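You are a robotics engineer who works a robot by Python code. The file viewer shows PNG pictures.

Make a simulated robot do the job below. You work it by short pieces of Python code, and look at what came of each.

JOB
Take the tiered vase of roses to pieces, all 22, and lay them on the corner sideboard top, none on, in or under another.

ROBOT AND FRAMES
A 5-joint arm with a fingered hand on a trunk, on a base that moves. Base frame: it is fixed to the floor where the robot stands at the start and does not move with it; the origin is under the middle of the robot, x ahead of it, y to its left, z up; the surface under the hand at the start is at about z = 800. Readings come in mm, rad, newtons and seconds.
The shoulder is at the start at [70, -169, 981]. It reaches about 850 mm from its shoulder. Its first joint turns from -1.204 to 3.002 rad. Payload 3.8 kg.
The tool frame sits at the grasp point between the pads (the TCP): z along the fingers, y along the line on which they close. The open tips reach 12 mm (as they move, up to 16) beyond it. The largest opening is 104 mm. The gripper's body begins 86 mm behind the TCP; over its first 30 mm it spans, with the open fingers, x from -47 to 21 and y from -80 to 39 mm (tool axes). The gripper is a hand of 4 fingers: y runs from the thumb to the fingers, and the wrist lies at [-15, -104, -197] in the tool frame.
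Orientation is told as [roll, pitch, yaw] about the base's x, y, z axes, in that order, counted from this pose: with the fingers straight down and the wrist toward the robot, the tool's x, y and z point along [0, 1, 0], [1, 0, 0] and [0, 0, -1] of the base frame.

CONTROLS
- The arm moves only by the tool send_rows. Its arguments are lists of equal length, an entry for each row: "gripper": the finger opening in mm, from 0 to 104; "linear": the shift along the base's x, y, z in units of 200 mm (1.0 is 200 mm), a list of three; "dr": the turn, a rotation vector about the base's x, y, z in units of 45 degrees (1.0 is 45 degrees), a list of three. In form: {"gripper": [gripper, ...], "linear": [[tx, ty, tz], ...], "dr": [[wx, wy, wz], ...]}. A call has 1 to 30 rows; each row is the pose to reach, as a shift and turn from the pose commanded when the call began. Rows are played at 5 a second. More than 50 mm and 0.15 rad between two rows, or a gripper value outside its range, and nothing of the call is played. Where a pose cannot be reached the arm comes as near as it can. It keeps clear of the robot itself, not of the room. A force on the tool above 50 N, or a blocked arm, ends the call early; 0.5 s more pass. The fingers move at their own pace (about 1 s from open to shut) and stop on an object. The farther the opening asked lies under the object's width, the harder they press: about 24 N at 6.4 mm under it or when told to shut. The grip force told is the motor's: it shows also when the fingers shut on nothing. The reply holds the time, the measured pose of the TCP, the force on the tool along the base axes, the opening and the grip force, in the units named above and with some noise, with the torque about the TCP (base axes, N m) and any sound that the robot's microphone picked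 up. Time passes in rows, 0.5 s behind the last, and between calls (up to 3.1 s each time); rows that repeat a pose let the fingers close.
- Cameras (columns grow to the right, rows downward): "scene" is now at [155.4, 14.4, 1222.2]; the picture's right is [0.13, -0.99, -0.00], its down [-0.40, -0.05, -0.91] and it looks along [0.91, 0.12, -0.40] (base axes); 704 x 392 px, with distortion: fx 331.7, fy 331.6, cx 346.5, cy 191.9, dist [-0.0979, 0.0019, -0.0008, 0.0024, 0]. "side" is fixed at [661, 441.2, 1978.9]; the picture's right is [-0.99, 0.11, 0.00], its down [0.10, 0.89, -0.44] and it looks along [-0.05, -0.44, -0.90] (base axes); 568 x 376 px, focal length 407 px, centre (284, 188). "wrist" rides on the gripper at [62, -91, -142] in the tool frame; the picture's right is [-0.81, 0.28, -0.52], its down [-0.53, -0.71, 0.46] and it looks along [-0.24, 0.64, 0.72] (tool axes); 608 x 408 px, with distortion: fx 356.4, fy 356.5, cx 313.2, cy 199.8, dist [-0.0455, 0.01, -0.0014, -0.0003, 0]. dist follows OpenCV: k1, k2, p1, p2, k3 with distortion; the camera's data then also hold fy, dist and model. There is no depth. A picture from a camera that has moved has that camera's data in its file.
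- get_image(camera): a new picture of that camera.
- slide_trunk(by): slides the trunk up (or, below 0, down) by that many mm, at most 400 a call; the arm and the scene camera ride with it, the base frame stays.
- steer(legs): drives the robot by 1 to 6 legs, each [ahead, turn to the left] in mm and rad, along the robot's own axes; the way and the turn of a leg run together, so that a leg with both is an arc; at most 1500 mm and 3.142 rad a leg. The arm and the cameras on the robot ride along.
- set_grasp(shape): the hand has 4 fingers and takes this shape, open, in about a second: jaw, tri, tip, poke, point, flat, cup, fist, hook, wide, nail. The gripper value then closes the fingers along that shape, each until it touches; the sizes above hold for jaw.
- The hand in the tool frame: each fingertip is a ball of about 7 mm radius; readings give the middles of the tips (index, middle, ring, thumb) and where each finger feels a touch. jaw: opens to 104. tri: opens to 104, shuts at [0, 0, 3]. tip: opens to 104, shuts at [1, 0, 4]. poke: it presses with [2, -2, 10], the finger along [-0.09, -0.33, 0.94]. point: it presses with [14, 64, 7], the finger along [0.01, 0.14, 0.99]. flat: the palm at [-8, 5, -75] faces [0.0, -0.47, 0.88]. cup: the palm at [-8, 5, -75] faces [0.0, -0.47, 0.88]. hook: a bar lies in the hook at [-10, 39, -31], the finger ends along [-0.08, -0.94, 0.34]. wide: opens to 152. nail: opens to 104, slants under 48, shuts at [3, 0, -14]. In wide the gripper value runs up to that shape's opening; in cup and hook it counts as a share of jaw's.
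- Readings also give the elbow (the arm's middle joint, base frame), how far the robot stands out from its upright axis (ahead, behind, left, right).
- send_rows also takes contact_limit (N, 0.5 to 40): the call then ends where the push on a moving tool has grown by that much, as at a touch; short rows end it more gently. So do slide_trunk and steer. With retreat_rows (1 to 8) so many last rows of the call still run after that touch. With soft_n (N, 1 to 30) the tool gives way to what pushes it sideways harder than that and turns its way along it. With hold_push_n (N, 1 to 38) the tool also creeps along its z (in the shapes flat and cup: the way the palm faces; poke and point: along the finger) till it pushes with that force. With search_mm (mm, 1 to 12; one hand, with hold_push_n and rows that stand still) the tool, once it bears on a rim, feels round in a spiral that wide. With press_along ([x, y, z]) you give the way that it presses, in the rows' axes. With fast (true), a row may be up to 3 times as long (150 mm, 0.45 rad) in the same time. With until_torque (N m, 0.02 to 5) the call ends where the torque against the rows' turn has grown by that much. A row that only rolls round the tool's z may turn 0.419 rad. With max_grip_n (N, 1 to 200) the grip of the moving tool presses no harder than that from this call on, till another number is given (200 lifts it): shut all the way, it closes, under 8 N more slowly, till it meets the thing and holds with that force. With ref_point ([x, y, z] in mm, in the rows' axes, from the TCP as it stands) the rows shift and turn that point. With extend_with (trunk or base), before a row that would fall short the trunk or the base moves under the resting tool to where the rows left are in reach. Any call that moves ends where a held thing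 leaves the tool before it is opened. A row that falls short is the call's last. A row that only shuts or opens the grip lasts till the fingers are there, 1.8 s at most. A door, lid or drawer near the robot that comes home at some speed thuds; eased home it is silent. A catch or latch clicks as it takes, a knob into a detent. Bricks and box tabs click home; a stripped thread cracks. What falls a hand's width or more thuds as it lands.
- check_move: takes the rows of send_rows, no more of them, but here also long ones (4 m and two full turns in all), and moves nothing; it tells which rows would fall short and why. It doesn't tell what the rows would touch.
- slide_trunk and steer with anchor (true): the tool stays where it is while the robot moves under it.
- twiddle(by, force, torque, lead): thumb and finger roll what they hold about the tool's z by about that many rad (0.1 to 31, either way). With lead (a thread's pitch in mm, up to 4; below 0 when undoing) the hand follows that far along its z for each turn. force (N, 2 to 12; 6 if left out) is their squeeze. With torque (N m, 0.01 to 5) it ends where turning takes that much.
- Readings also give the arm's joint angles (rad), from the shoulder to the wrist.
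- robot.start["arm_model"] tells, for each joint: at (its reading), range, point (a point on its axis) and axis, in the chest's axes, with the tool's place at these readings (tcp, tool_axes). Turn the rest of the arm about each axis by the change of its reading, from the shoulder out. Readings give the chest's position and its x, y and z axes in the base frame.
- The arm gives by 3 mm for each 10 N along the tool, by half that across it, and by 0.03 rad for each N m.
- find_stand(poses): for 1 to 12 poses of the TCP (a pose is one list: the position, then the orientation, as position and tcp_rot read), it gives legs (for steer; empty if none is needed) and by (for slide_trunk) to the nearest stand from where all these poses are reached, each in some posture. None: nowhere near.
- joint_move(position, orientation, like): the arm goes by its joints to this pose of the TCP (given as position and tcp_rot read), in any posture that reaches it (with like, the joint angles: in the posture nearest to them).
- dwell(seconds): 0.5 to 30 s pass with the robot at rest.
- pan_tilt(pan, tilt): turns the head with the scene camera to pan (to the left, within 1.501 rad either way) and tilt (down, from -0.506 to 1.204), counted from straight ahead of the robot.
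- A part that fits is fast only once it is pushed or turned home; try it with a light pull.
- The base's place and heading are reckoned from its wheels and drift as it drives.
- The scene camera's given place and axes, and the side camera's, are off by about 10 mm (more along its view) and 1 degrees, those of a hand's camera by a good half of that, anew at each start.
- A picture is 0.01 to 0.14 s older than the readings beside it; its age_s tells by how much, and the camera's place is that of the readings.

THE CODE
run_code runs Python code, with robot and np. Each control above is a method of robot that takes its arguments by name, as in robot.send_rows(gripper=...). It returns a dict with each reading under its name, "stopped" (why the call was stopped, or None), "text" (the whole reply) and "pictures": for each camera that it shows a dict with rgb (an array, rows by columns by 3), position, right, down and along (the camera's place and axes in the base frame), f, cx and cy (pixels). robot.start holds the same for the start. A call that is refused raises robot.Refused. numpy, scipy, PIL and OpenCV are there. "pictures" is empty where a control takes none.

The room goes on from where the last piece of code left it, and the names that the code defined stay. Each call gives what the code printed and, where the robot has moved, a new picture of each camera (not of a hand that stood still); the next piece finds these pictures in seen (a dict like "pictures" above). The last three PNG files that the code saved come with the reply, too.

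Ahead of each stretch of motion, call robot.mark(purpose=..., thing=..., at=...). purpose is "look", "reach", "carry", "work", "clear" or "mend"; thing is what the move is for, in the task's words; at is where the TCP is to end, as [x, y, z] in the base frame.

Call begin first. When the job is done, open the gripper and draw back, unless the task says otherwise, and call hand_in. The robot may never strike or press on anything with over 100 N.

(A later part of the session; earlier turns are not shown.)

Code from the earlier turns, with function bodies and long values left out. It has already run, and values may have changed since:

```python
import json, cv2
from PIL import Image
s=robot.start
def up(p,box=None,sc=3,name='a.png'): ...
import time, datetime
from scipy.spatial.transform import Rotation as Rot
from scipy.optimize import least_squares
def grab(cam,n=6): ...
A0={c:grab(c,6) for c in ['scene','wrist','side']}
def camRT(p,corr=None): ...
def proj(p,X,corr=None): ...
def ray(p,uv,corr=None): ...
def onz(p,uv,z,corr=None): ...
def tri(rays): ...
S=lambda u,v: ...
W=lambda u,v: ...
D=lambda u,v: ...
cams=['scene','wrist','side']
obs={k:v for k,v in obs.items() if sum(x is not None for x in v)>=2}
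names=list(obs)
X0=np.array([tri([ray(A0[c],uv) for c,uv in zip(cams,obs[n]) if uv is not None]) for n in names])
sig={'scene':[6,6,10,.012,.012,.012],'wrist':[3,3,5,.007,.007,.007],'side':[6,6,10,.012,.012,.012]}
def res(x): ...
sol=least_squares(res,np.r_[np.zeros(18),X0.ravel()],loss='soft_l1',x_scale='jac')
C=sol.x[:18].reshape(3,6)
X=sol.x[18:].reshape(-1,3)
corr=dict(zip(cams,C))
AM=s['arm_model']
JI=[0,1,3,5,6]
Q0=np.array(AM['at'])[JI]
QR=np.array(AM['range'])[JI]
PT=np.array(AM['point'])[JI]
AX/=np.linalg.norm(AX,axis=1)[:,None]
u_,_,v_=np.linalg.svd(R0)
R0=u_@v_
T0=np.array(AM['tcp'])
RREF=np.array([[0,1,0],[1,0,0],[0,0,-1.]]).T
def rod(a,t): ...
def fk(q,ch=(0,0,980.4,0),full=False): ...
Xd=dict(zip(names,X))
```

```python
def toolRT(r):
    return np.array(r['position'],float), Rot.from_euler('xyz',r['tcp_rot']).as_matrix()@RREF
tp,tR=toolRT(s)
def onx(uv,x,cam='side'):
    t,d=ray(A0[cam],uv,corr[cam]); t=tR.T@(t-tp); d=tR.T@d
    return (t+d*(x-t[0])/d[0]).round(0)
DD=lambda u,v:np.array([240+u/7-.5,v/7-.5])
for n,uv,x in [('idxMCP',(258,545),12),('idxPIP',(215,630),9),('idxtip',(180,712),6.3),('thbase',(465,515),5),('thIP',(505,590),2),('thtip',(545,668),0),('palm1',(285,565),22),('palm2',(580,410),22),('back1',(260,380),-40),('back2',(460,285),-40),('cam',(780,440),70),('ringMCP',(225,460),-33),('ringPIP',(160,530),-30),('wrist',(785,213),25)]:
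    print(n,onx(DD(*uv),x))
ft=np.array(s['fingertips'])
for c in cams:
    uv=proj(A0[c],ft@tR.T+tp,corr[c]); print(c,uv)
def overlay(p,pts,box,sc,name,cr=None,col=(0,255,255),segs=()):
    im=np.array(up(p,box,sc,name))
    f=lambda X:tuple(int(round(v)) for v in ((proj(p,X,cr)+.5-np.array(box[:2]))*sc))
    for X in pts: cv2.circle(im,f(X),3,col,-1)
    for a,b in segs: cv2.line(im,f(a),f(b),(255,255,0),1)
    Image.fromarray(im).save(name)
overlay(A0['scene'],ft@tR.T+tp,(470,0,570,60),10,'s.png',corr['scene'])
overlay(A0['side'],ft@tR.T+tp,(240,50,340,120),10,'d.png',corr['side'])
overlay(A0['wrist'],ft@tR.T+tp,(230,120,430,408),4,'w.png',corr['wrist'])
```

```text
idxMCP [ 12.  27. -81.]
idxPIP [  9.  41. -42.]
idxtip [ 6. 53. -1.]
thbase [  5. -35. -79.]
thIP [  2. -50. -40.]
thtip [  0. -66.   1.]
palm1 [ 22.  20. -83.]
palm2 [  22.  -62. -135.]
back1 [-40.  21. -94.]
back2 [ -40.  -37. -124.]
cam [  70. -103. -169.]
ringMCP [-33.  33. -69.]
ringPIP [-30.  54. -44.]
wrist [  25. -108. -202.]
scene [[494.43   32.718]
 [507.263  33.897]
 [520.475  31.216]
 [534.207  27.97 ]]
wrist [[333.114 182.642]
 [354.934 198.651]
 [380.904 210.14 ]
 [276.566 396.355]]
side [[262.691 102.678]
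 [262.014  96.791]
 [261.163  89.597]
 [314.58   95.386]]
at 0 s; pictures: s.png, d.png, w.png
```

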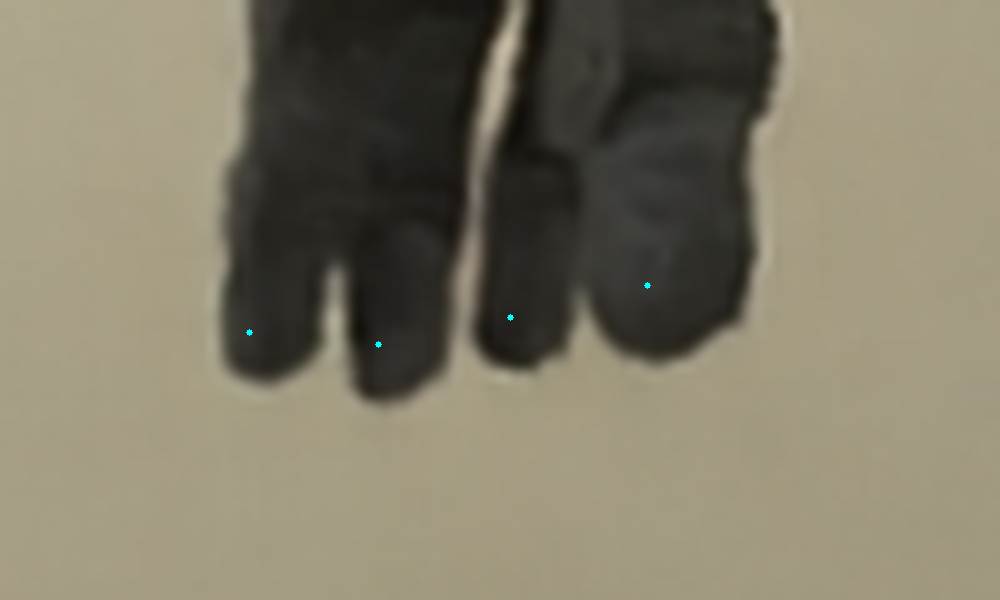

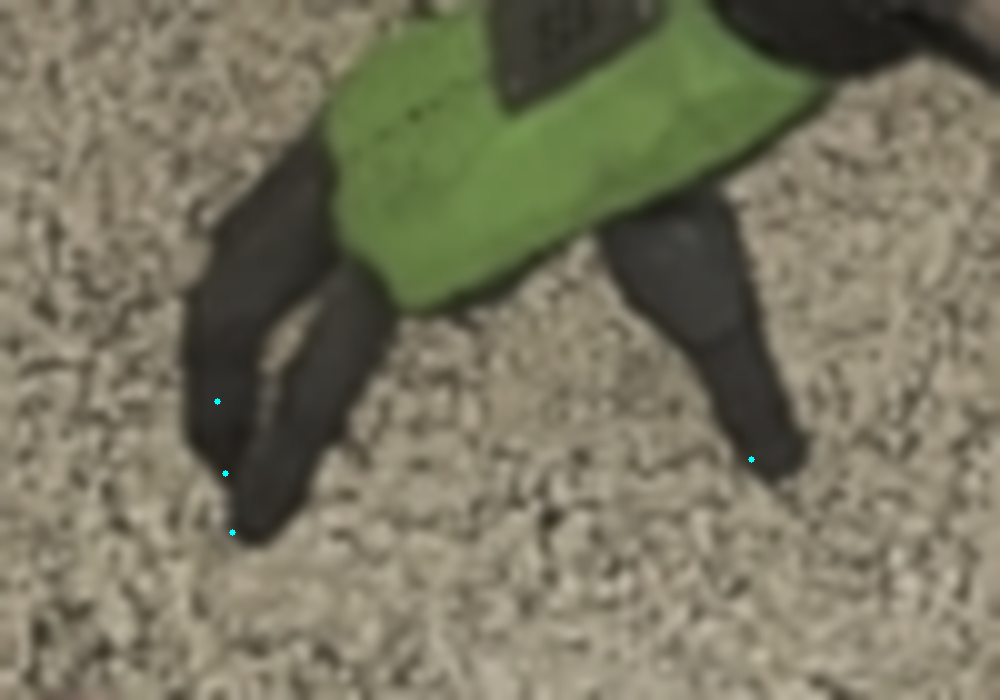

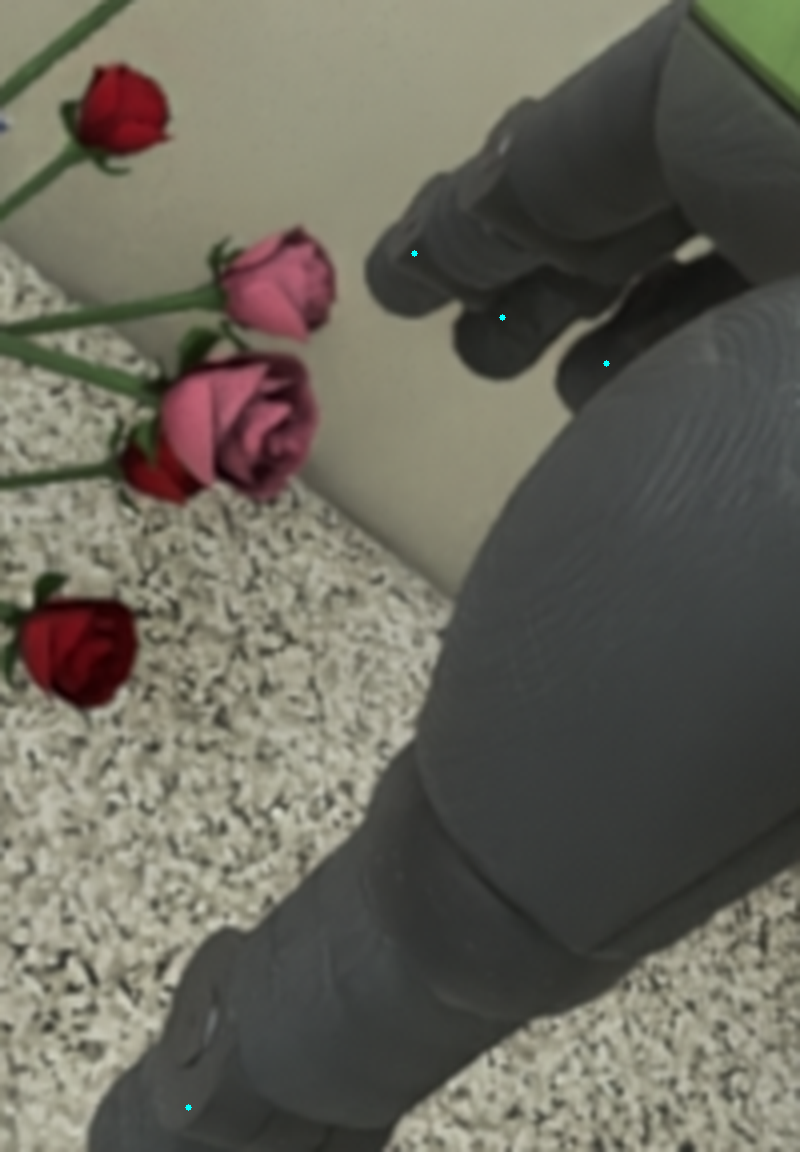

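```python
def ortho(p,cr,x0,x1,y0,y1,z,res=2.):
    xs=np.arange(x1,x0,-res); ys=np.arange(y1,y0,-res)
    G=np.stack(list(np.meshgrid(xs,ys,indexing='ij'))+[np.full((len(xs),len(ys)),z)],-1)
    uv=proj(p,G,cr).astype(np.float32)
    R,t=camRT(p,cr); c=(G-t)@R.T
    ok=(c[...,2]>50)&(np.hypot(c[...,0],c[...,1])<1.45*c[...,2])
    uv[~ok]=-10
    return cv2.remap(p['rgb'],uv[...,0],uv[...,1],cv2.INTER_CUBIC),G
def planematch(pa,ca,pb,cb,z,box=(300,1000,-700,360),res=2.,h=14,sr=9,step=24,thr=.6):
    a,G=ortho(pa,ca,*box,z,res); b,_=ortho(pb,cb,*box,z,res)
    def prep(i):
        g=cv2.cvtColor(i,cv2.COLOR_RGB2GRAY).astype(np.float32); return cv2.GaussianBlur(g,(0,0),1.0)-cv2.GaussianBlur(g,(0,0),4),g
    a,ga=prep(a); b,gb=prep(b); out=[]
    for i in range(h+sr,a.shape[0]-h-sr,step):
        for j in range(h+sr,a.shape[1]-h-sr,step):
            if ga[i-h:i+h+1,j-h:j+h+1].min()<5 or gb[i-h:i+h+1,j-h:j+h+1].min()<5: continue
            T=a[i-h:i+h+1,j-h:j+h+1]
            if T.std()<4: continue
            m=cv2.matchTemplate(b[i-h-sr:i+h+sr+1,j-h-sr:j+h+sr+1],T,cv2.TM_CCOEFF_NORMED)
            k,l=np.unravel_index(m.argmax(),m.shape)
            if m[k,l]<thr or not(0<k<2*sr and 0<l<2*sr): continue
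            dk=.5*(m[k-1,l]-m[k+1,l])/(m[k-1,l]-2*m[k,l]+m[k+1,l]); dl=.5*(m[k,l-1]-m[k,l+1])/(m[k,l-1]-2*m[k,l]+m[k,l+1])
            Xa=G[i,j]; Xb=Xa-np.array([(k+dk-sr)*res,(l+dl-sr)*res,0])
            out.append((proj(pa,Xa,ca),proj(pb,Xb,cb),Xa,Xb-Xa,m[k,l]))
    return out
PM={}
for a,b in [('scene','wrist'),('scene','side'),('wrist','side')]:
    PM[a,b]=planematch(A0[a],corr[a],A0[b],corr[b],800,thr=.55)
    print(a,b,len(PM[a,b]),np.median([o[3] for o in PM[a,b]],0) if PM[a,b] else '')
tipobs={'scene':[(i,np.array([470+u/10-.5,v/10-.5])) for i,(u,v) in enumerate([(268,333),(395,352),(522,320),(662,288)])],
 'side':[(0,np.array([240+25.5-.5,50+51.7-.5])),(3,np.array([240+77.8-.5,50+45-.5]))],
 'wrist':[(i,np.array([230+u/4-.5,120+v/4-.5])) for i,(u,v) in enumerate([(412,270),(502,332),(608,377)])]}
AZ={'S':-115.7,'E':-25.7,'N':64.3,'W':154.3,'SE':-70.7,'NE':19.3,'NW':109.3,'SW':-160.7}
def rays_v(p,uv,cr):
    R,t=camRT(p,cr)
    K=np.array([[p['f'],0,p['cx']],[0,p.get('fy',p['f']),p['cy']],[0,0,1]])
    n=cv2.undistortPointsIter(np.array(uv,float).reshape(-1,1,2),K,np.array(p.get('dist',np.zeros(5)),float),None,None,(cv2.TERM_CRITERIA_COUNT,30,0))[:,0]
    return t,np.c_[n,np.ones(len(n))]@R
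def planeres(pa,ca,pb,cb,M,z):
    t,d=rays_v(pa,[m[0] for m in M],ca); Xp=t+d*((z-t[2])/d[:,2])[:,None]
    return (proj(pb,Xp,cb)-np.array([m[1] for m in M])).ravel()
def res2(x):
    C=x[:18].reshape(3,6);z=x[18];X=x[19:].reshape(-1,3);r=[[(z-800)/8]]
    cc=dict(zip(cams,C))
    for i,c in enumerate(cams):
        r.append(C[i]/np.array(sig[c]))
        js=[j for j,n in enumerate(names) if obs[n][i] is not None]
        w=np.array([1.0 if names[j][0]=='h' else .5 for j in js])[:,None]
        r.append(((proj(A0[c],X[js],C[i])-np.array([obs[names[j]][i] for j in js]))/w).ravel())
        for k,uv in tipobs[c]: r.append((proj(A0[c],tR@ft[k]+tp,C[i])-uv)/(1. if c=='wrist' else .5))
    for (a,b),M in PM.items():
        if M: r.append(planeres(A0[a],cc[a],A0[b],cc[b],M,z)/.4)
    return np.concatenate(r)
sol=least_squares(res2,np.r_[C.ravel(),800,X.ravel()],loss='soft_l1',x_scale='jac')
C=sol.x[:18].reshape(3,6);ZT=sol.x[18];X=sol.x[19:].reshape(-1,3); corr=dict(zip(cams,C)); Xd=dict(zip(names,X))
np.set_printoptions(precision=4); print(C,ZT,np.sqrt(np.mean(sol.fun**2)))
cov=np.linalg.inv(sol.jac.T@sol.jac); print(np.sqrt(np.diag(cov))[:25])
cen=np.mean([Xd['m4'+k] for k in 'SENW'],0); print(cen)
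for t in '12345':
    for k in 'hm':
        print(k+t,[(n[2:],float(round(np.hypot(*(x[:2]-cen[:2])),1)),float(round(np.degrees(np.arctan2(x[1]-cen[1],x[0]-cen[0])),1)),float(round(x[2],1))) for n,x in Xd.items() if n[:2]==k+t])
```

```text
scene wrist 30 [-3.665 -1.144  0.   ]
scene side 109 [-6.602 -1.896  0.   ]
wrist side 18 [-2.545 -0.267  0.   ]
[[ 10.5416  -0.4017 -15.5697   0.0027  -0.0102  -0.0011]
 [  0.1147  -2.9888   3.5997  -0.0041   0.005    0.001 ]
 [  2.3717   1.5327  -1.7022  -0.0072   0.0009   0.0057]] 801.1021103787126 0.9754332947798666
[2.703  1.5733 3.0533 0.0006 0.0041 0.0018 0.7567 0.7268 1.5867 0.0027 0.0029 0.0032 3.3011 2.1225 6.7148 0.0013 0.003  0.0041 3.3453 2.0418 1.1981 2.0811
 1.5141 0.9573 1.9465]
[ 738.2869  -39.8597 1059.5812]
h1 [('NE', 154.1, 20.4, 945.7), ('NW', 158.7, 109.9, 944.9), ('SW', 159.7, -160.4, 945.0)]
m1 [('SE', 84.1, -71.3, 867.9), ('NW', 84.1, 109.2, 865.0), ('SW', 83.4, -161.6, 865.9)]
h2 [('S', 145.9, -116.0, 1008.9), ('E', 144.1, -25.6, 1008.5), ('N', 145.4, 64.7, 1004.5), ('W', 147.1, 155.0, 1010.2)]
m2 [('S', 72.4, -115.8, 930.5), ('N', 71.5, 65.6, 932.6), ('W', 70.7, 155.4, 928.8)]
h3 [('SE', 133.9, -70.9, 1071.7), ('NE', 134.1, 19.5, 1071.5), ('NW', 135.0, 109.4, 1072.6), ('SW', 138.5, -160.2, 1072.7)]
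m3 [('NW', 62.7, 110.4, 995.0), ('SW', 62.7, -160.0, 993.5)]
h4 [('S', 127.0, -116.0, 1136.1), ('E', 125.1, -25.8, 1137.7), ('N', 126.1, 64.8, 1134.7), ('W', 128.3, 154.7, 1136.8)]
m4 [('S', 54.0, -115.4, 1058.8), ('E', 53.7, -26.7, 1060.6), ('N', 54.4, 64.6, 1061.0), ('W', 53.7, 153.7, 1057.9)]
h5 [('', 2.8, 108.5, 1232.1)]
m5 [('', 0.8, -16.0, 1127.6)]
at 0 s; pictures: none, as the robot has not moved
```

```python
src='''
import numpy as np
def unit(v): v=np.asarray(v,float); return v/np.linalg.norm(v)
def cross(a,b): return np.array([a[1]*b[2]-a[2]*b[1],a[2]*b[0]-a[0]*b[2],a[0]*b[1]-a[1]*b[0]])
QLO=QR[:,0]+.03; QHI=QR[:,1]-.03; QLO[2]=.12
def ik(X,dt,dw,q,ch,pt=np.zeros(3),it=40,tol=.05):
    q=np.array(q,float)
    for k in range(it):
        t,R,P,A=fk(q,ch,True); p=t+R@pt; d=R@dt
        e=np.r_[X-p,200*(dw-d)]
        n=np.linalg.norm(e)
        if n<tol: return q,n
        J=np.vstack([np.cross(A,p-P).T,200*np.cross(A,d).T])
        dq=np.linalg.solve(J.T@J+(4+n*.5)*np.eye(5),J.T@e)
        m=np.abs(dq).max()
        if m>.5: dq*=.5/m
        qn=np.clip(q+dq,QLO,QHI)
        if np.abs(qn-q).max()<1e-5: break
        q=qn
    return q,n
def ik_an(X,dt,dw,ch,pt=np.zeros(3)):
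    # all solutions, by a sweep of seeds made from the roll-axis cone
    out=[]; at=np.array([0,.602,.799]); c=at@dt
    Rb=rod([0,0,1],ch[3]); sh=np.array(ch[:3])+Rb@np.array([69.9,-169.5,0])
    e1=unit(cross(dw,[.13,.31,.9])); e2=cross(dw,e1)
    f1=unit(cross(dt,[.41,.77,.23])); f2=cross(dt,f1); Ft=np.array([f1,f2,dt])
    g=np.linspace(0,2*np.pi,121)
    E1=np.outer(np.cos(g),e1)+np.outer(np.sin(g),e2); E2=np.cross(dw,E1)
    Rs=np.stack([E1,E2,np.tile(dw,(len(g),1))],2)@Ft
    Wp=(X+Rs@(np.array([-15.02,-104.5,-197.29])-pt)-sh)@Rb; a=(Rs@at)@Rb
    L1=np.hypot(339.6,29.6);L2=np.hypot(283.45,29.6);o1=np.arctan2(29.6,339.6);o2=np.arctan2(29.6,283.45)
    dd=np.linalg.norm(Wp,axis=1); ce=(dd**2-L1**2-L2**2)/(2*L1*L2); ok=np.abs(ce)<1
    q3=np.arccos(np.clip(ce,-1,1))+o1+o2
    px=29.6+L2*np.sin(q3-o2); pz=339.6+L2*np.cos(q3-o2)
    sn=-Wp[:,1]/pz; ok&=np.abs(sn)<1
    for br in (0,1):
        q2=np.arcsin(np.clip(sn,-1,1)); q2=np.pi-q2 if br else q2
        q1=np.arctan2(Wp[:,0],-Wp[:,2])-np.arctan2(px,pz*np.cos(q2)); q1=(q1+2.2)%(2*np.pi)-2.2
        nrm=np.stack([np.sin(q2)*np.sin(q1),np.cos(q2),-np.sin(q2)*np.cos(q1)],1)
        f=(nrm*a).sum(1); good=ok&(q2>QLO[1]-.05)&(q2<QHI[1]+.05)&(q1>QLO[0]-.05)&(q1<QHI[0]+.05)&(q3<QHI[2]+.05)
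        for i in np.where((f[:-1]*f[1:]<=0)&good[:-1]&good[1:])[0]:
            ex=np.array([np.cos(q1[i]),0,np.sin(q1[i])]); ez=np.cross(nrm[i],ex)
            q4=(np.arctan2(a[i]@ex,a[i]@ez)-q3[i]+np.pi)%(2*np.pi)-np.pi
            if abs(q4)>2.1: continue
            q=np.array([q1[i],q2[i],q3[i],q4,0]); _,Rr=fk(q,ch); aw=Rr@at
            xw=Rs[i][:,0]; q[4]=np.arctan2(cross(Rr[:,0],xw)@aw,Rr[:,0]@xw)
            q,n=ik(X,dt,dw,np.clip(q,QLO,QHI),ch,pt,it=15)
            if n<.3 and not any(np.abs(q-o).max()<.02 for o in out): out.append(q)
    return out
'''
exec(src)
CEN=np.array([738.3,-39.9]); TU=unit([0.989,-0.149,0]); TV=np.array([-TU[1],TU[0],0])
MR={4:(54,1059.5),3:(62.7,994.5),2:(71.5,930.5),1:(84,866)}; BR={4:33,3:42,2:51,1:63}
ROSE={}
for t in (4,3,2,1):
    for k in (['S','E','N','W'] if t%2==0 else ['SE','NE','NW','SW']):
        a=np.radians(AZ[k]); e=np.array([np.cos(a),np.sin(a),0])
        m=np.r_[CEN,MR[t][1]]+e*MR[t][0]; sd=e*np.sin(np.radians(43.6))+np.array([0,0,np.cos(np.radians(43.6))])
        ROSE[str(t)+k]=(m,sd)
ROSE['5']=(np.r_[CEN,1127.6],unit([-.9,2.7,104.5]))
def chain(pts,n=2):
    o=[]
    for a,b in zip(pts[:-1],pts[1:]):
        for k in range(n): o.append(np.array(a,float)+(np.array(b)-np.array(a))*k/n)
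    return o+[np.array(pts[-1],float)]
def handmodel(w=26):
    h=w/2
    H=chain([(2,7+h,4,7),(5,17+h*.8,-18,8),(8,25+h*.5,-42,9),(12,25,-80,11)])
    H+=chain([(0,-8-h,3,8),(1,-16-h*.8,-18,9),(2,-24-h*.5,-40,11),(5,-35,-80,16)])
    for x in (-12,-33):
        H+=chain([(x,30,-76,11),(x,20,-35,10),(x,-5,-40,9),(x,-10,-60,8)])
    for x in (-30,-12,6): H+=chain([(x,18,-85,17),(x,-55,-128,18)],4)
    H+=[(-15,-71,-153,38),(-15,-104,-197,52),(70,-100,-158,26)]
    return np.array(H,float)
HM=handmodel()
def robsph(q,ch,H=None):
    H=HM if H is None else H
    t,R,P,A=fk(q,ch,True)
    Sx=np.c_[H[:,:3]@R.T+t,H[:,3]]
    l=np.linspace(0,1,7)[:,None]
    return np.vstack([Sx,np.c_[P[2]+(P[3]-P[2])*l,np.full(7,48)],np.c_[P[1]+(P[2]-P[1])*l,np.full(7,55)]])
def rosesph(m,sd):
    return np.array([np.r_[m+sd*106,20],np.r_[m+sd*88,18]]+[np.r_[m+sd*l,3] for l in np.arange(5,80,8.)])
def vasesph(tiers):
    o=[]
    for t in tiers:
        if t==5: o+=[np.r_[CEN,1080,21],np.r_[CEN,1055,22],np.r_[CEN,1108,9],np.r_[CEN,1120,9]]; continue
        z=MR[t][1]-38; r=BR[t]
        o.append(np.r_[CEN,z,min(r,34)])
        for a in np.arange(0,6.28,.5236): o.append(np.r_[CEN+(r-26)*np.array([np.cos(a),np.sin(a)]),z,27])
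        for k,(m,sd) in ROSE.items():
            if k[0]==str(t): o+=[np.r_[m-sd*l,9] for l in (3,13,23)]
    return np.array(o).reshape(-1,4)
WALLU=TU@np.array([996,279,0]); FRONTU=TU@np.array([430,358,0]); LEFTV=TV@np.array([430,358,0]); RIGHTV=TV@np.array([823,-839,0])
print(WALLU,FRONTU,LEFTV,RIGHTV,TU[:2]@CEN,TV[:2]@CEN)
def clear(Sx,O):
    d=1e9
    if len(O): d=(np.linalg.norm(Sx[:,None,:3]-O[None,:,:3],axis=2)-Sx[:,None,3]-O[None,:,3]).min()
    u=Sx[:,:3]@TU; v=Sx[:,:3]@TV
    dt=(np.hypot(np.maximum(FRONTU-u,0),np.maximum(Sx[:,2]-ZT,0))-Sx[:,3]).min()
    return d,dt,min((WALLU-u-Sx[:,3]).min(),(v-RIGHTV-Sx[:,3]).min())
def dtl(phi): return np.array([np.cos(np.radians(phi)),0,np.sin(np.radians(phi))])
t0=time.time()
GD=52
for name in ROSE:
    m,sd=ROSE[name]; t=int(name[0])
    O=vasesph(range(1,t+1+(t==4)))
    print(name)
    for h in (980,1100,1220,1340,1460):
        ch=(0,0,h,0); line=[]
        for phi in range(-180,180,15):
            for q in ik_an(m+sd*GD,dtl(phi),sd,ch):
                Sx=robsph(q,ch); c=clear(Sx,O); own=clear(Sx,rosesph(m,sd)[:2])[0]
                if min(c)>8 and own>0: line.append('%d(%d)'%(phi,min(c)))
        print('  ',h,' '.join(line))
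print(time.time()-t0)
```

```text
943.3211375208048 371.8681340492392 418.06469700123813 -707.0301773034437 736.0053126821194 70.53424490058293
4S
   980 -60(39) -45(28)
   1100 -180(35) -165(24) -60(39) -45(39) -30(17) -15(22) 0(18) 15(10) 150(23) 165(32)
   1220 -180(40) -165(39) -60(39) -45(39) -30(40) -15(37) 0(25) 15(13) 150(27) 165(38)
   1340 -180(40) -165(39) -60(39) -45(39) -30(40) -15(37) 0(25) 150(25) 165(38)
   1460 -180(40) -165(39) -60(39) -45(39) -30(40) -15(37)
4E
   980 0(25) 15(13)
   1100 -180(18) -15(37) 0(25) 15(13)
   1220 -180(18) -15(37) 0(25) 15(13)
   1340 -180(17) -15(37) 0(25) 15(13)
   1460 0(25) 15(13)
4N
   980 -180(40) 165(38)
   1100 -180(40) -165(39) -15(15)
   1220 -180(40) -165(39) -15(15)
   1340 -180(40) -165(39) -15(15) 165(38)
   1460 -180(40) 165(38)
4W
   980 -60(39)
   1100 -60(39) -45(39)
   1220 -60(39) 0(25) 15(13)
   1340 -60(39) -30(40) -15(37) 0(25)
   1460 -60(39) -45(39) -30(40) -15(37)
3SE
   980 -180(29) -165(39) -30(40) -15(36)
   1100 -180(40) -165(39) -45(39) -30(40) -15(37) 0(25) 15(13) 150(16) 165(27)
   1220 -180(40) -165(39) -45(39) -30(40) -15(37) 0(25) 15(13) 150(15) 165(38)
   1340 -180(40) -165(39) -45(39) -30(40) -15(37) 0(25) 15(13) 150(15) 165(38)
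   1460 -180(40) -165(39) -30(40) -15(37)
3NE
   980 15(13) 150(19) 165(38)
   1100 0(25) 15(13) 150(19) 165(38)
   1220 0(25) 15(13) 150(19) 165(38)
   1340 15(13) 150(19) 165(38)
   1460 
3NW
   980 -45(39) -30(40) -15(17)
   1100 -45(39) -30(40) -15(37)
   1220 -45(39) -30(40)
   1340 -45(39) -30(40) -15(37) 0(25)
   1460 -165(39) -30(40) -15(37)
3SW
   980 
   1100 -60(39) -45(39) -30(35) -15(12)
   1220 -60(39) -45(39) -30(40) -15(37) 0(16) 165(19)
   1340 -180(36) -165(39) -60(39) -45(39) -30(40) -15(37)
   1460 -60(39) -60(39) -45(39)
2S
   980 
   1100 -180(8) -165(25) -60(21) -45(22) -30(20)
   1220 -180(29) -165(39) -60(39) -60(39) -45(39) -30(40) -15(37)
   1340 -180(28) -165(39) -60(39) -45(39) -30(40) -15(37)
   1460 -60(39) -45(39)
2E
   980 0(25) 15(13) 150(14) 165(38)
   1100 -180(40) -15(37) 0(25) 15(13) 135(16) 150(33) 165(38)
   1220 -180(40) -15(37) 0(25) 15(13) 135(16) 150(33) 165(38)
   1340 
   1460 
2N
   980 -180(40) -165(39) 0(25)
   1100 -180(40) -165(39) -15(37) 0(25) 15(13)
   1220 -180(40) -165(39) -15(37) 0(25) 15(13)
   1340 -180(40) 0(25) 15(13) 165(38)
   1460 
2W
   980 
   1100 
   1220 -60(39)
   1340 -60(39) -60(39) -45(39) -30(40) -15(13)
   1460 -60(39) -45(39)
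1SE
   980 -165(9) -45(39) -30(16)
   1100 -180(19) -165(39) -45(39) -30(40) -15(20) 0(9) 165(9)
   1220 -180(40) -165(39) -45(39) -30(40) -15(37) 0(25) 15(13) 165(26)
   1340 -180(40) -165(39) -30(40) -15(37)
   1460 
1NE
   980 15(13) 165(38)
   1100 15(13) 165(38)
   1220 
   1340 
   1460 
1NW
   980 -45(39) -30(9)
   1100 -45(39) -30(40)
   1220 -45(39) -30(40)
   1340 -30(40) -15(37)
   1460 
1SW
   980 
   1100 -60(29)
   1220 -60(39) -45(39) -45(20)
   1340 -60(39) -60(39) -45(20)
   1460 
5
   980 -180(44) -165(44) -45(44) -30(44) -15(40) 0(28) 15(13) 165(34)
   1100 -180(44) -165(44) -60(43) -45(44) -30(44) -15(40) 0(28) 15(15) 165(42)
   1220 -180(44) -165(44) -60(43) -45(44) -30(44) -15(40) 0(28) 15(15) 135(20)
   1340 -180(44) -165(44) -60(43) -45(44) -30(44) -15(40) 0(28) 15(15) 135(20) 150(36) 165(42)
   1460 -180(44) -165(44) -60(43) -45(44) -30(44) -15(40) 0(28) 15(15) 150(36) 165(42)
1.9525070190429688
at 0 s; pictures: none, as the robot has not moved
```

```python
robot.mark(purpose='reach',thing='white rose',at=[738,-39,1180])
r=robot.set_grasp(shape='tip'); print(r['text'])
A1={c:grab(c,2) for c in cams}
up(A1['side'],(240,0,400,120),6,'d.png'); up(A1['scene'],(450,0,600,80),6,'s.png')
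```

```text
time: 0.9
position: [580.7, -143.3, 1254.2]
tcp_rot: [0.001, 0.0, 0.001]
force: [0.5, -0.1, -0.7]
torque: [-0.03, -0.01, -0.01]
gripper_width: 102.9
gripper_force: 0.0
shape: tip
fingertips: [[1.2, 56.7, 3.1], [-9.2, -3.2, -43.2], [-24.9, -6.8, -50.4], [-0.4, -59.6, 2.3]]
joint angles: [2.241, -0.017, 0.0, 0.414, 0.0, -2.011, 0.017]
elbow: [317.7, -163.3, 1214.7]
trunk travel left (down, up): [-433.0, 507.0]
robot x, y, heading: [4.0, -1.3, -0.004]
stands out: [647.0, 272.0, 309.0, 309.0]
chest position: [-0.3, 0.6, 980.4]
chest axes: [[1.0, 0.0, 0.0], [0.0, 1.0, 0.0001], [0.0, -0.0001, 1.0]]
head pan, tilt: [0.134, 0.417]
at 1 s; pictures: scene, wrist, side, d.png, s.png
```

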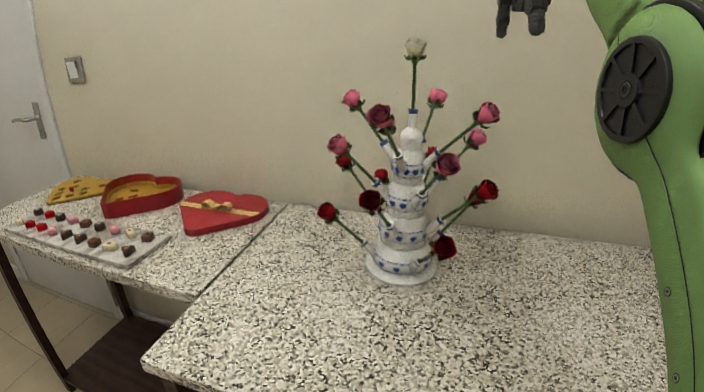

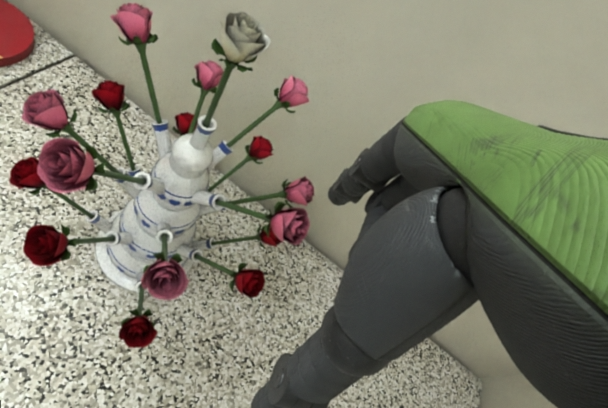

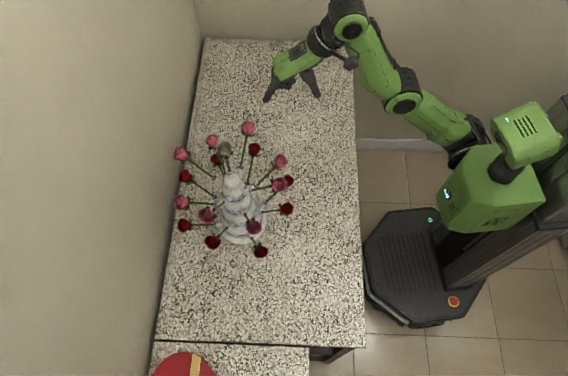

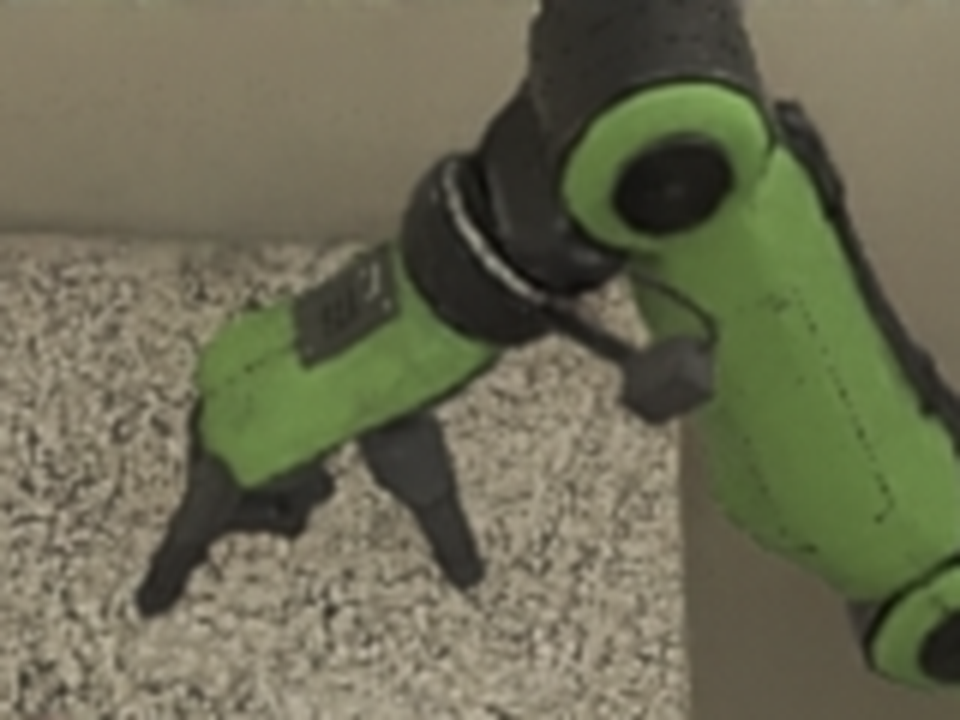

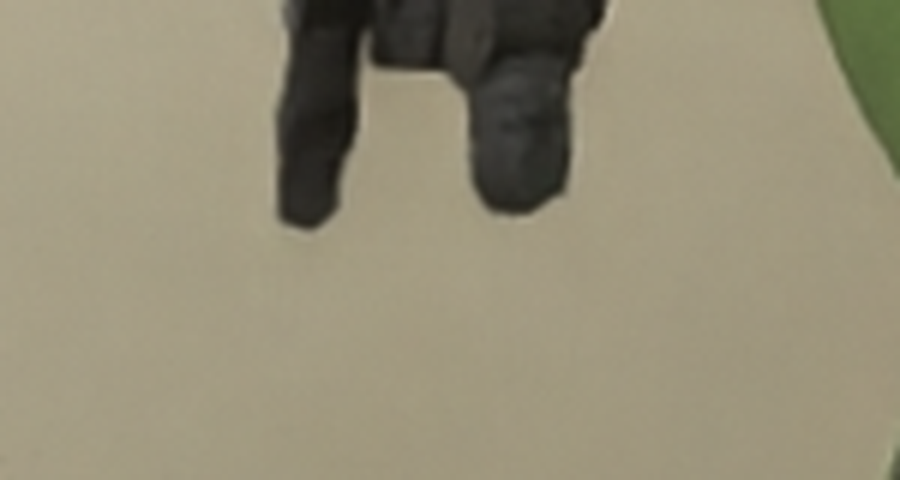

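```python
def handmodel(w=26):
    h=w/2
    H=chain([(1,7+h,4,7),(4,15+h*.8,-18,8),(7,23+h*.5,-42,9),(11,25,-80,11)])
    H+=chain([(0,-8-h,3,8),(1,-15-h*.8,-18,9),(2,-23-h*.5,-40,11),(4,-35,-80,16)])
    H+=chain([(-11,28,-78,11),(-11,32,-36,10),(-10,12,-30,9),(-9,-3,-43,8)])
    H+=chain([(-33,28,-75,11),(-31,28,-38,10),(-27,8,-35,9),(-25,-7,-50,8)])
    for x in (-30,-12,6): H+=chain([(x,18,-85,17),(x,-55,-128,18)],4)
    H+=[(-15,-71,-153,38),(-15,-104,-197,52),(70,-100,-158,26)]
    return np.array(H,float)
HM=handmodel()
PP=np.array([0.5,0,3.])   # pinch point in tool
ORDER=['5','4W','4S','4N','4E','3SW','3NW','3SE','3NE','2W','2S','2N','2E','1SW','1NW','1SE','1NE']
def obstacles(name,left):
    t=int(name[0]); O=[vasesph(range(1,t+1+(t==4)))]
    for k in left:
        if k!=name: O.append(rosesph(*ROSE[k]))
    return np.vstack(O)
def appdir(phi):
    # tool-frame way in: between tool z and the normal to the stem
    d=dtl(phi); n=np.array([0,0,1.])-d*d[2]; return unit(unit(n)+np.array([0,0,.6]))
def grasps(name,left,ch,phis,gd=GD,EX=60):
    m,sd=ROSE[name]; O=obstacles(name,left); own=rosesph(m,sd)[:2]; out=[]
    for phi in phis:
        for q in ik_an(m+sd*gd,dtl(phi),sd,ch,PP):
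            qa,n1=ik(m+sd*gd,dtl(phi),sd,q,ch,PP+appdir(phi)*40); qe,n2=ik(m+sd*(gd+EX),dtl(phi),sd,q,ch,PP)
            if max(n1,n2)>.3: continue
            c=np.min([clear(robsph(x,ch),O) for x in (q,qa,qe)],0); o=min(clear(robsph(x,ch),own)[0] for x in (q,qa))
            if c.min()>10 and o>8: out.append(dict(phi=phi,q=q,qa=qa,qe=qe,c=c,own=o,jump=max(np.abs(qa-q).max(),np.abs(qe-q).max())))
    return out
PH=list(range(-180,-140,5))+list(range(-65,15,5))+list(range(135,180,5))
for i,name in enumerate(ORDER):
    print(name)
    for h in (1120,1180,1240,1300):
        G=grasps(name,ORDER[i:],(0,0,h,0),PH)
        print('  ',h,' '.join('%d(%d%s)'%(g['phi'],g['c'].min(),'!' if g['jump']>.6 or min(g['q'][2],g['qe'][2])<.35 else '') for g in G))
```

```text
5
   1120 -40(37) -35(31) -30(27) -25(20) -20(14)
   1180 -40(37) -35(32) -30(27) -25(20) -20(14)
   1240 -40(37) -35(32) -30(27) -25(20) -20(14)
   1300 -40(37) -35(32) -30(27) -25(20) -20(14)
4W
   1120 
   1180 
   1240 
   1300 
4S
   1120 -40(23) -35(18) -30(11)
   1180 -40(23) -35(18) -30(12)
   1240 -40(23) -35(18) -30(12)
   1300 -40(23) -35(18) -30(12)
4N
   1120 -10(11!)
   1180 -10(11)
   1240 -15(18!) -10(12)
   1300 -15(18!) -10(12)
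4E
   1120 
   1180 
   1240 -10(11!) 175(10)
   1300 -10(11) 175(10)
3SW
   1120 -40(30) -35(24) -30(18) -25(10)
   1180 -40(30) -35(23) -30(17)
   1240 -40(29) -35(23) -30(17)
   1300 -40(29) -35(23) -30(17) -25(10)
3NW
   1120 
   1180 
   1240 -40(41) -35(41)
   1300 -40(41) -35(41)
3SE
   1120 -180(35) -175(40) 175(28)
   1180 -180(36) -175(41) 175(29)
   1240 -180(36) -175(41) 170(10) 175(30)
   1300 -180(37) -175(41) 170(11) 175(31)
3NE
   1120 145(11) 150(19) 155(28)
   1180 145(11) 150(19) 155(28) 160(30)
   1240 145(10) 150(19) 155(27) 160(29!)
   1300 145(10!)
2W
   1120 
   1180 
   1240 
   1300 
2S
   1120 -40(30) -35(36) -30(32) -25(27) -20(18)
   1180 -40(38) -35(37) -30(36) -25(35) -20(33) -15(26) -10(12)
   1240 -40(38) -35(37) -30(36) -25(35) -20(33) -15(32) -10(12)
   1300 -40(38) -35(37) -30(36) -25(35) -20(33) -15(32) -10(12)
2N
   1120 -10(37) -5(33) 0(29) 5(25) 10(21)
   1180 -10(37) -5(33) 0(29) 5(25) 10(21)
   1240 -5(33) 0(29) 5(25) 10(21)
   1300 -175(11!) -5(33!) 0(29) 5(25) 10(21)
2E
   1120 0(13) 5(11) 165(19) 170(33!)
   1180 0(13) 5(11) 165(19) 170(33!)
   1240 0(13!) 5(11) 165(19)
   1300 
1SW
   1120 
   1180 
   1240 
   1300 
1NW
   1120 
   1180 
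   1240 
   1300 -40(41) -35(41)
1SE
   1120 -180(33) -175(36) -40(41) -35(41) -30(41) -25(40) -20(30) -15(27) -10(29) -5(24) 0(19) 165(23) 170(29) 175(31)
   1180 -180(42) -175(41) -40(41) -35(41) -30(41) -25(41) -20(41) -15(40) -10(37) -5(33) 0(29) 5(24) 10(14) 165(27) 170(40) 175(41)
   1240 -180(42) -175(41) -40(41) -35(41) -30(41) -25(41) -20(41) -15(40) -10(37) -5(33) 0(29) 5(24) 10(13) 165(27) 170(40) 175(41)
   1300 -180(42) -175(41) -40(41) -35(41) -30(41) -25(41) -20(41) -15(40) -10(37) -5(33) 0(29) 5(24) 165(27) 170(40) 175(41)
1NE
   1120 
   1180 
   1240 
   1300
at 1 s; pictures: none, as the robot has not moved
```

```python
def rosesph(m,sd):
    return np.array([np.r_[m+sd*106,20],np.r_[m+sd*89,13]]+[np.r_[m+sd*l,3] for l in np.arange(5,80,8.)])
def obstacles(name,left,tiers=None):
    t=int(name[0]); O=[vasesph(tiers if tiers is not None else range(1,t+1+(t==4)))]
    for k in left:
        if k!=name: O.append(rosesph(*ROSE[k]))
    return np.vstack(O)
def grasps(name,left,ch,phis,gd=GD,EX=60,tiers=None,cmin=10):
    m,sd=ROSE[name]; O=obstacles(name,left,tiers); own=rosesph(m,sd)[:2]; out=[]
    for phi in phis:
        for q in ik_an(m+sd*gd,dtl(phi),sd,ch,PP):
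            qa,n1=ik(m+sd*gd,dtl(phi),sd,q,ch,PP+appdir(phi)*40); qe,n2=ik(m+sd*(gd+EX),dtl(phi),sd,q,ch,PP)
            if max(n1,n2)>.3: continue
            c=np.min([clear(robsph(x,ch),O) for x in (q,qa,qe)],0); o=min(clear(robsph(x,ch),own)[0] for x in (q,qa))
            if c.min()>cmin and o>3: out.append(dict(phi=phi,q=q,qa=qa,qe=qe,c=c,own=o,jump=max(np.abs(qa-q).max(),np.abs(qe-q).max())))
    return out
PH=list(range(-180,-140,5))+list(range(-70,20,5))+list(range(135,180,5))
for i,name in enumerate(ORDER):
    print(name)
    for h in (1060,1120,1180,1240,1300):
        G=grasps(name,ORDER[i:],(0,0,h,0),PH,tiers=range(1,5) if name in('4N','4E') else None)
        print('  ',h,' '.join('%d(%d%s)'%(g['phi'],g['c'].min(),'!' if g['jump']>.6 or min(g['q'][2],g['qe'][2])<.35 else '') for g in G))
```

```text
5
   1060 -170(16) -165(25) -55(45) -50(45) -45(43) -40(37) -35(31) -30(26) -25(20) -20(14)
   1120 -170(16) -165(25) -65(45) -60(45) -55(45) -50(45) -45(43) -40(37) -35(31) -30(27) -25(20) -20(14)
   1180 -165(25) -65(45) -60(45) -55(45) -50(45) -45(43) -40(37) -35(32) -30(27) -25(20) -20(14)
   1240 -65(45) -60(45) -55(45) -50(45) -45(43) -40(37) -35(32) -30(27) -25(20) -20(14)
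   1300 -65(45) -60(45) -55(45) -50(45) -45(43) -40(37) -35(32) -30(27) -25(20) -20(14)
4W
   1060 -65(38) -60(35) -55(33) -50(31) -45(17)
   1120 -65(39) -60(35) -55(33)
   1180 
   1240 
   1300 
4S
   1060 -50(30) -45(23)
   1120 -55(33) -50(30) -45(26) -40(23) -35(18) -30(11)
   1180 -60(34) -55(33) -50(30) -45(26) -40(23) -35(18) -30(12)
   1240 -65(35) -60(34) -55(33) -50(30) -45(26) -40(23) -35(18) -30(12)
   1300 -65(35) -60(34) -55(33) -50(30) -45(26) -40(23) -35(18) -30(12)
4N
   1060 -5(33!) 0(29) 5(25) 10(21) 15(17)
   1120 -10(37!) -5(33) 0(29) 5(25) 10(21) 15(17)
   1180 -10(37) -5(33) 0(29) 5(25) 10(21) 15(17)
   1240 -15(40!) -10(37) -5(33) 0(29) 5(25) 10(21) 15(17)
   1300 -15(40!) -10(37) -5(33) 0(29) 5(25) 10(21) 15(17)
4E
   1060 
   1120 
   1180 170(18)
   1240 -10(11!) 170(18) 175(35)
   1300 -10(11) 170(18) 175(35)
3SW
   1060 -50(22) -45(22) -40(21) -35(21) -30(16)
   1120 -65(34) -60(32) -55(31) -50(30) -45(30) -40(30) -35(24) -30(18) -25(10)
   1180 -65(34) -60(33) -55(31) -50(31) -45(31) -40(30) -35(23) -30(17)
   1240 -65(35) -60(33) -55(32) -50(32) -45(32) -40(29) -35(23) -30(17)
   1300 -65(35) -60(34) -55(33) -50(32) -45(32) -40(29) -35(23) -30(17) -25(10)
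3NW
   1060 -45(41) -40(41) -35(41) -30(41)
   1120 
   1180 
   1240 -45(41) -40(41) -35(41)
   1300 -45(41) -40(41) -35(41)
3SE
   1060 -180(35) -175(40) -170(41) -165(41) 175(24)
   1120 -180(35) -175(40) -170(41) -165(41) 175(28)
   1180 -180(36) -175(41) -170(41) -165(41) 175(29)
   1240 -180(36) -175(41) -170(41) -165(41) -50(15) 170(10) 175(30)
   1300 -180(37) -175(41) -170(41) -165(41) -50(15) 170(11) 175(31)
3NE
   1060 145(11) 150(19) 155(28!)
   1120 15(17) 145(11) 150(19) 155(28)
   1180 15(17) 145(11) 150(19) 155(28) 160(31)
   1240 15(17) 145(10) 150(19) 155(27) 160(30!)
   1300 145(10!)
2W
   1060 
   1120 
   1180 
   1240 
   1300 
2S
   1060 
   1120 -60(28) -55(28) -50(30) -45(27) -40(30) -35(36) -30(32) -25(27) -20(18)
   1180 -65(41) -60(41) -55(41) -50(41) -45(40) -40(38) -35(37) -30(36) -25(35) -20(33) -15(26) -10(12)
   1240 -65(41) -60(41) -55(41) -50(41) -45(40) -40(38) -35(37) -30(36) -25(35) -20(33) -15(32) -10(12)
   1300 -65(41) -60(41) -55(41) -50(41) -45(40) -40(38) -35(37) -30(36) -25(35) -20(33) -15(32) -10(12)
2N
   1060 -10(37!) -5(33) 0(29) 5(25) 10(21) 15(17)
   1120 -10(37) -5(33) 0(29) 5(25) 10(21) 15(17)
   1180 -10(37) -5(33) 0(29) 5(25) 10(21) 15(17)
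   1240 -5(33) 0(29) 5(25) 10(21) 15(17)
   1300 -175(11!) -5(33!) 0(29) 5(25) 10(21) 15(17)
2E
   1060 0(13) 5(11) 10(10) 165(19)
   1120 0(13) 5(11) 10(10) 165(19) 170(33!)
   1180 0(13) 5(11) 10(10) 165(19) 170(33!)
   1240 0(13!) 5(11) 10(10) 165(19)
   1300 
1SW
   1060 -65(21) -60(16)
   1120 -65(41) -60(37) -55(27) -50(14)
   1180 -65(41) -60(41) -55(37) -50(21)
   1240 -65(41) -60(41) -55(38) -50(21)
   1300 -65(41) -60(41) -55(38) -50(21)
1NW
   1060 
   1120 
   1180 
   1240 
   1300 -40(41) -35(41)
1SE
   1060 -170(12) -165(34) -45(41) -40(41) -35(41) -30(27)
   1120 -180(33) -175(36) -170(41) -165(41) -45(41) -40(41) -35(41) -30(41) -25(40) -20(30) -15(27) -10(29) -5(24) 0(19) 165(23) 170(29) 175(31)
   1180 -180(42) -175(41) -170(41) -165(41) -45(41) -40(41) -35(41) -30(41) -25(41) -20(41) -15(40) -10(37) -5(33) 0(29) 5(24) 10(14) 165(27) 170(40) 175(41)
   1240 -180(42) -175(41) -170(41) -165(41) -45(41) -40(41) -35(41) -30(41) -25(41) -20(41) -15(40) -10(37) -5(33) 0(29) 5(24) 10(13) 165(27) 170(40) 175(41)
   1300 -180(42) -175(41) -170(41) -165(41) -40(41) -35(41) -30(41) -25(41) -20(41) -15(40) -10(37) -5(33) 0(29) 5(24) 165(27) 170(40) 175(41)
1NE
   1060 
   1120 
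   1180 
   1240 
   1300
at 1 s; pictures: none, as the robot has not moved
```

```python
def rng_(G):
    ph=sorted(set(g['phi'] for g in G if g['jump']<.6 and min(g['q'][2],g['qe'][2])>.35))
    o=[];
    for p in ph:
        if o and p-o[-1][1]==5: o[-1][1]=p
        else: o.append([p,p])
    return ','.join('%d..%d'%tuple(x) for x in o)
t0=time.time()
for th in (15,25,35,45):
  print('theta',th)
  for i,name in enumerate(ORDER):
    row=[]
    for h in (1120,1200,1280):
        G=grasps(name,ORDER[i:],(0,0,h,np.radians(th)),PH,tiers=range(1,5) if name in('4N','4E') else None,cmin=15)
        row.append('%-32s'%rng_(G))
    print('  %-4s'%name,'|'.join(row))
print(time.time()-t0)
```

```text
theta 15
  5    -170..-165,-45..-20             |-170..-165,-65..-20             |-170..-165,-65..-20             
  4W   -65..-50                        |-65..-45                        |-65..-45                        
  4S   -65..-50,-35..-30               |-65..-65,-40..-35               |-45..-40                        
  4N   -20..15                         |-25..15                         |-25..15                         
  4E   -180..-180,-15..-10,170..175    |-180..-175,-20..-5,170..175     |-180..-170,-20..-5,170..175     
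  3SW  -55..-50                        |-65..-55                        |-65..-55                        
  3NW  -55..-15                        |-60..-10                        |-60..-10                        
  3SE  -180..-165,175..175             |-180..-165,175..175             |-180..-165,-40..-40,175..175    
  3NE  0..15,150..175                  |-180..-180,-5..15,150..175      |-180..-180,-5..15,150..175      
  2W   -60..-40                        |-65..-40                        |-65..-40                        
  2S   -65..-60,-35..-25               |-45..-45,-35..-25               |-40..-25                        
  2N   -165..-165,-20..15              |-165..-165,-25..15              |-165..-165,-20..15              
  2E   -180..-180,-15..10,165..175     |-180..-175,-15..10,165..175     |-180..-180,-15..10,165..175     
  1SW  -65..-50                        |-65..-45                        |-65..-50                        
  1NW  -175..-165,-55..-10             |-175..-165,-55..5               |-170..-165,-55..5               
  1SE  -175..-165,-35..-20             |-180..-165,-50..0,170..175      |-180..-165,-45..0,170..175      
  1NE  5..15,155..170                  |10..15,155..165                 |                                
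theta 25
  5    -170..-165,-35..-15             |-170..-165,-40..-15             |-170..-165,-55..-20             
  4W   -65..-45                        |-65..-35                        |-65..-35                        
  4S   -65..-65,-45..-25               |-65..-25                        |-50..-30                        
  4N   -25..15                         |-30..15                         |-35..15                         
  4E   -180..-175,-10..5,175..175      |-180..-165,-25..15,165..175     |-180..-165,-30..10,165..175     
  3SW  -60..-55,-45..-40               |-65..-65,-55..-45               |-60..-50                        
  3NW  -45..-20                        |-55..-5                         |-65..-5                         
  3SE  -180..-165,-65..-35,170..175    |-180..-165,-65..-45,175..175    |-180..-165,-65..-50             
  3NE  -180..-175,-10..15,150..175     |-180..-170,-15..15,150..175     |-180..-170,-15..15,150..175     
  2W   -35..-35                        |-65..-35                        |-65..-35                        
  2S   -65..-20                        |-55..-30                        |-65..-60,-50..-30               
  2N   -30..10                         |-30..15                         |-30..15                         
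  2E   -180..-170,-25..10,160..175     |-180..-170,-25..15,165..175     |-180..-170,-20..15,165..175     
  1SW  -50..-35                        |-60..-35                        |-65..-40                        
  1NW  -165..-165,-60..-40             |-180..-165,-60..15              |-180..-165,-60..10              
  1SE  -180..-165,-65..0,175..175      |-175..-165,-45..-10             |-180..-165,-45..-5              
  1NE  -180..-180,-10..15,155..175     |-180..-180,-5..15,155..175      |5..15,155..170                  
theta 35
  5    -175..-165,-65..-65,-20..-5     |-175..-165,-65..-55,-30..-10,5..10|-170..-165,-65..-15,-5..10      
  4W   -65..-60,-30..-20               |-65..-60,-30..-20               |-65..-65,-30..-25               
  4S                                   |-55..-55                        |-65..-45                        
  4N   -25..15                         |-35..15                         |-40..15                         
  4E   -180..-165,170..175             |-180..-165,-5..15,160..175      |-180..-165,-15..15,165..175     
  3SW                                  |-30..-30                        |-35..-35                        
  3NW  -40..-10                        |-50..15                         |-65..15                         
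  3SE  -180..-165,-60..-45,170..175    |-180..-165,-65..-50,165..175    |-180..-165,-65..-40,170..175    
  3NE  -180..-170,-15..15,160..175     |-180..-165,-20..15,150..175     |-180..-165,-25..15,150..175     
  2W   -30..-20                        |-65..-65,-20..-15               |-65..-15                        
  2S   -65..-30                        |-65..-30                        |-65..-30                        
  2N   -35..15                         |-40..15                         |-40..15                         
  2E   -180..-165,-30..10,165..175     |-180..-165,-30..15,160..175     |-180..-165,-30..15,165..175     
  1SW  -30..-20                        |-35..-25                        |-50..-30                        
  1NW  -60..-45                        |-180..-165,-65..15,170..175     |-180..-165,-65..15,170..175     
  1SE  -180..-165,-65..-45,-5..-5,5..10,160..175|-180..-165,-65..-40,-20..-10    |-170..-165,-40..-15             
  1NE  -180..-170,-15..15,155..175     |-180..-170,-15..15,155..175     |-180..-180,-10..15,155..175     
theta 45
  5    -170..-165,-55..-50,-10..-5     |-170..-165,-65..-35,-15..-10    |-165..-165,-65..-20,0..5        
  4W                                   |                                |                                
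  4S   -65..-65                        |-60..-60                        |-65..-60                        
  4N   -180..-165,-15..15,155..175     |-180..-165,-25..15,155..175     |-180..-165,-45..15,170..175     
  4E   -170..-165                      |-180..-165,10..15,165..175      |-180..-165,0..15,160..175       
  3SW                                  |                                |                                
  3NW  -180..-165,-40..-15             |-180..-165,-55..5,15..15        |-180..-165,-65..-5,10..15,175..175
  3SE  -180..-165,170..175             |-180..-165,170..175             |-180..-165,160..160,175..175    
  3NE  -180..-165,-20..15,170..175     |-180..-165,-25..15,150..150,170..175|-180..-165,-30..15,150..175     
  2W   -10..-5                         |-10..-10                        |-20..-20                        
  2S   -65..-50                        |-65..-40                        |-65..-50                        
  2N   -180..-165,-40..15,170..175     |-175..-165,-50..15              |-170..-165,-50..15              
  2E   -180..-165,0..15,160..175       |-180..-165,-35..15,155..175     |-180..-165,-30..10,150..175     
  1SW  -10..-10                        |-20..-15                        |-30..-25                        
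  1NW  -180..-165,-60..0,15..15,150..155,170..175|-180..-165,-65..-20,-5..15,150..165|-180..-165,-65..15,155..175     
  1SE  -180..-165,170..175             |-180..-165                      |-175..-165,-25..-20,-10..-5     
  1NE  -180..-165,-25..15,155..175     |-180..-165,-25..15,155..175     |-180..-170,-20..15,155..175     
35.588706731796265
at 1 s; pictures: none, as the robot has not moved
```

```python
CH=(0,0,1230,np.radians(25))
SL=np.radians(5)
def uv2(u,v,z): return TU*u+TV*v+np.array([0,0,z])
def dyaw(psi,sl=SL): return np.array([np.cos(psi)*np.cos(sl),np.sin(psi)*np.cos(sl),np.sin(sl)])
NT=np.array([i for i,h in enumerate(HM) if h[2]<-5]+list(range(len(HM),len(HM)+14)))
def places(u,v,phi,ch,psis,O=np.zeros((0,4)),tmax=22):
    out=[]
    for psi in psis:
        X=uv2(u,v,ZT+14)
        for q in ik_an(X,dtl(phi),dyaw(np.radians(psi)),ch,PP):
            t,R=fk(q,ch)
            if R[2,2]>0 or abs(R[2,1])>np.sin(np.radians(tmax)) or q[2]<.35: continue
            c=clear(robsph(q,ch)[NT],O)
            if c[1]>8 and c[2]>25 and c[0]>10: out.append(dict(psi=psi,q=q,tau=np.degrees(np.arcsin(R[2,1])),c=c))
    return out
t0=time.time()
for phi in (-55,-35,-10,175):
    print('phi',phi)
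    for u in (820,740,660,580,500,420):
        row=[]
        for v in (330,200,70,-60,-190,-320,-450,-580):
            pl=places(u,v,phi,CH,range(-180,180,10))
            ps=[p['psi'] for p in pl]
            row.append('%-12s'%('%d..%d'%(min(ps),max(ps)) if ps else '-'))
        print('  ',u,' '.join(row))
print(time.time()-t0)
```

```text
phi -55
   820 -            -            -            -            120..120     110..110     -            -           
   740 -            -            -            -            120..130     100..140     90..130      -           
   660 170..170     160..160     150..150     140..140     130..170     100..120     70..160      70..120     
   580 -180..170    -            -            150..160     -160..-160   -160..100    -180..80     40..70      
   500 -            170..170     160..160     -180..170    -            -150..80     -170..-10    10..10      
   420 -            -            160..160     -150..-140   -            60..60       -160..-150   -           
phi -35
   820 -            -            130..130     -            100..100     -            -            -           
   740 -            140..150     130..130     110..110     90..100      70..90       60..70       -           
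   660 160..170     150..150     -            110..120     70..140      20..100      30..80       40..100     
   580 -180..170    150..160     140..140     120..130     -160..130    -180..80     -10..170     130..130    
   500 -180..170    150..170     150..150     130..170     60..110      40..70       -180..-180   -           
   420 -            -180..170    150..160     -180..170    70..120      50..60       -            -           
phi -10
   820 -            -            -            80..80       60..70       -            -            -           
   740 -            -            90..100      30..80       -10..70      10..50       30..30       -           
   660 130..130     -            -50..100     0..90        -10..100     -40..120     -20..100     -           
   580 140..150     -            90..110      40..100      -180..170    10..20       -40..130     70..90      
   500 -70..170     130..140     100..110     -180..170    -170..70     -            150..150     -           
   420 -            -180..170    120..120     -180..170    40..60       30..30       -            -           
phi 175
   820 -            -            -            -            -110..-110   -120..-120   -            -           
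   740 -            -60..-60     -80..-80     -110..-90    -150..-110   -150..-130   -150..-150   -           
   660 -50..-40     -60..-50     150..150     -170..-90    -180..-70    -180..170    -180..170    -           
   580 -40..-20     -50..-40     -70..-70     -130..-80    -150..10     -170..-160   -40..150     -90..-90    
   500 -30..10      -50..-20     -60..-60     -110..40     -140..-100   0..0         -30..-20     -60..-60    
   420 -            -40..10      -50..-40     -100..40     -140..-110   -150..-150   -10..-10     -           
3.5593855381011963
at 1 s; pictures: none, as the robot has not moved
```

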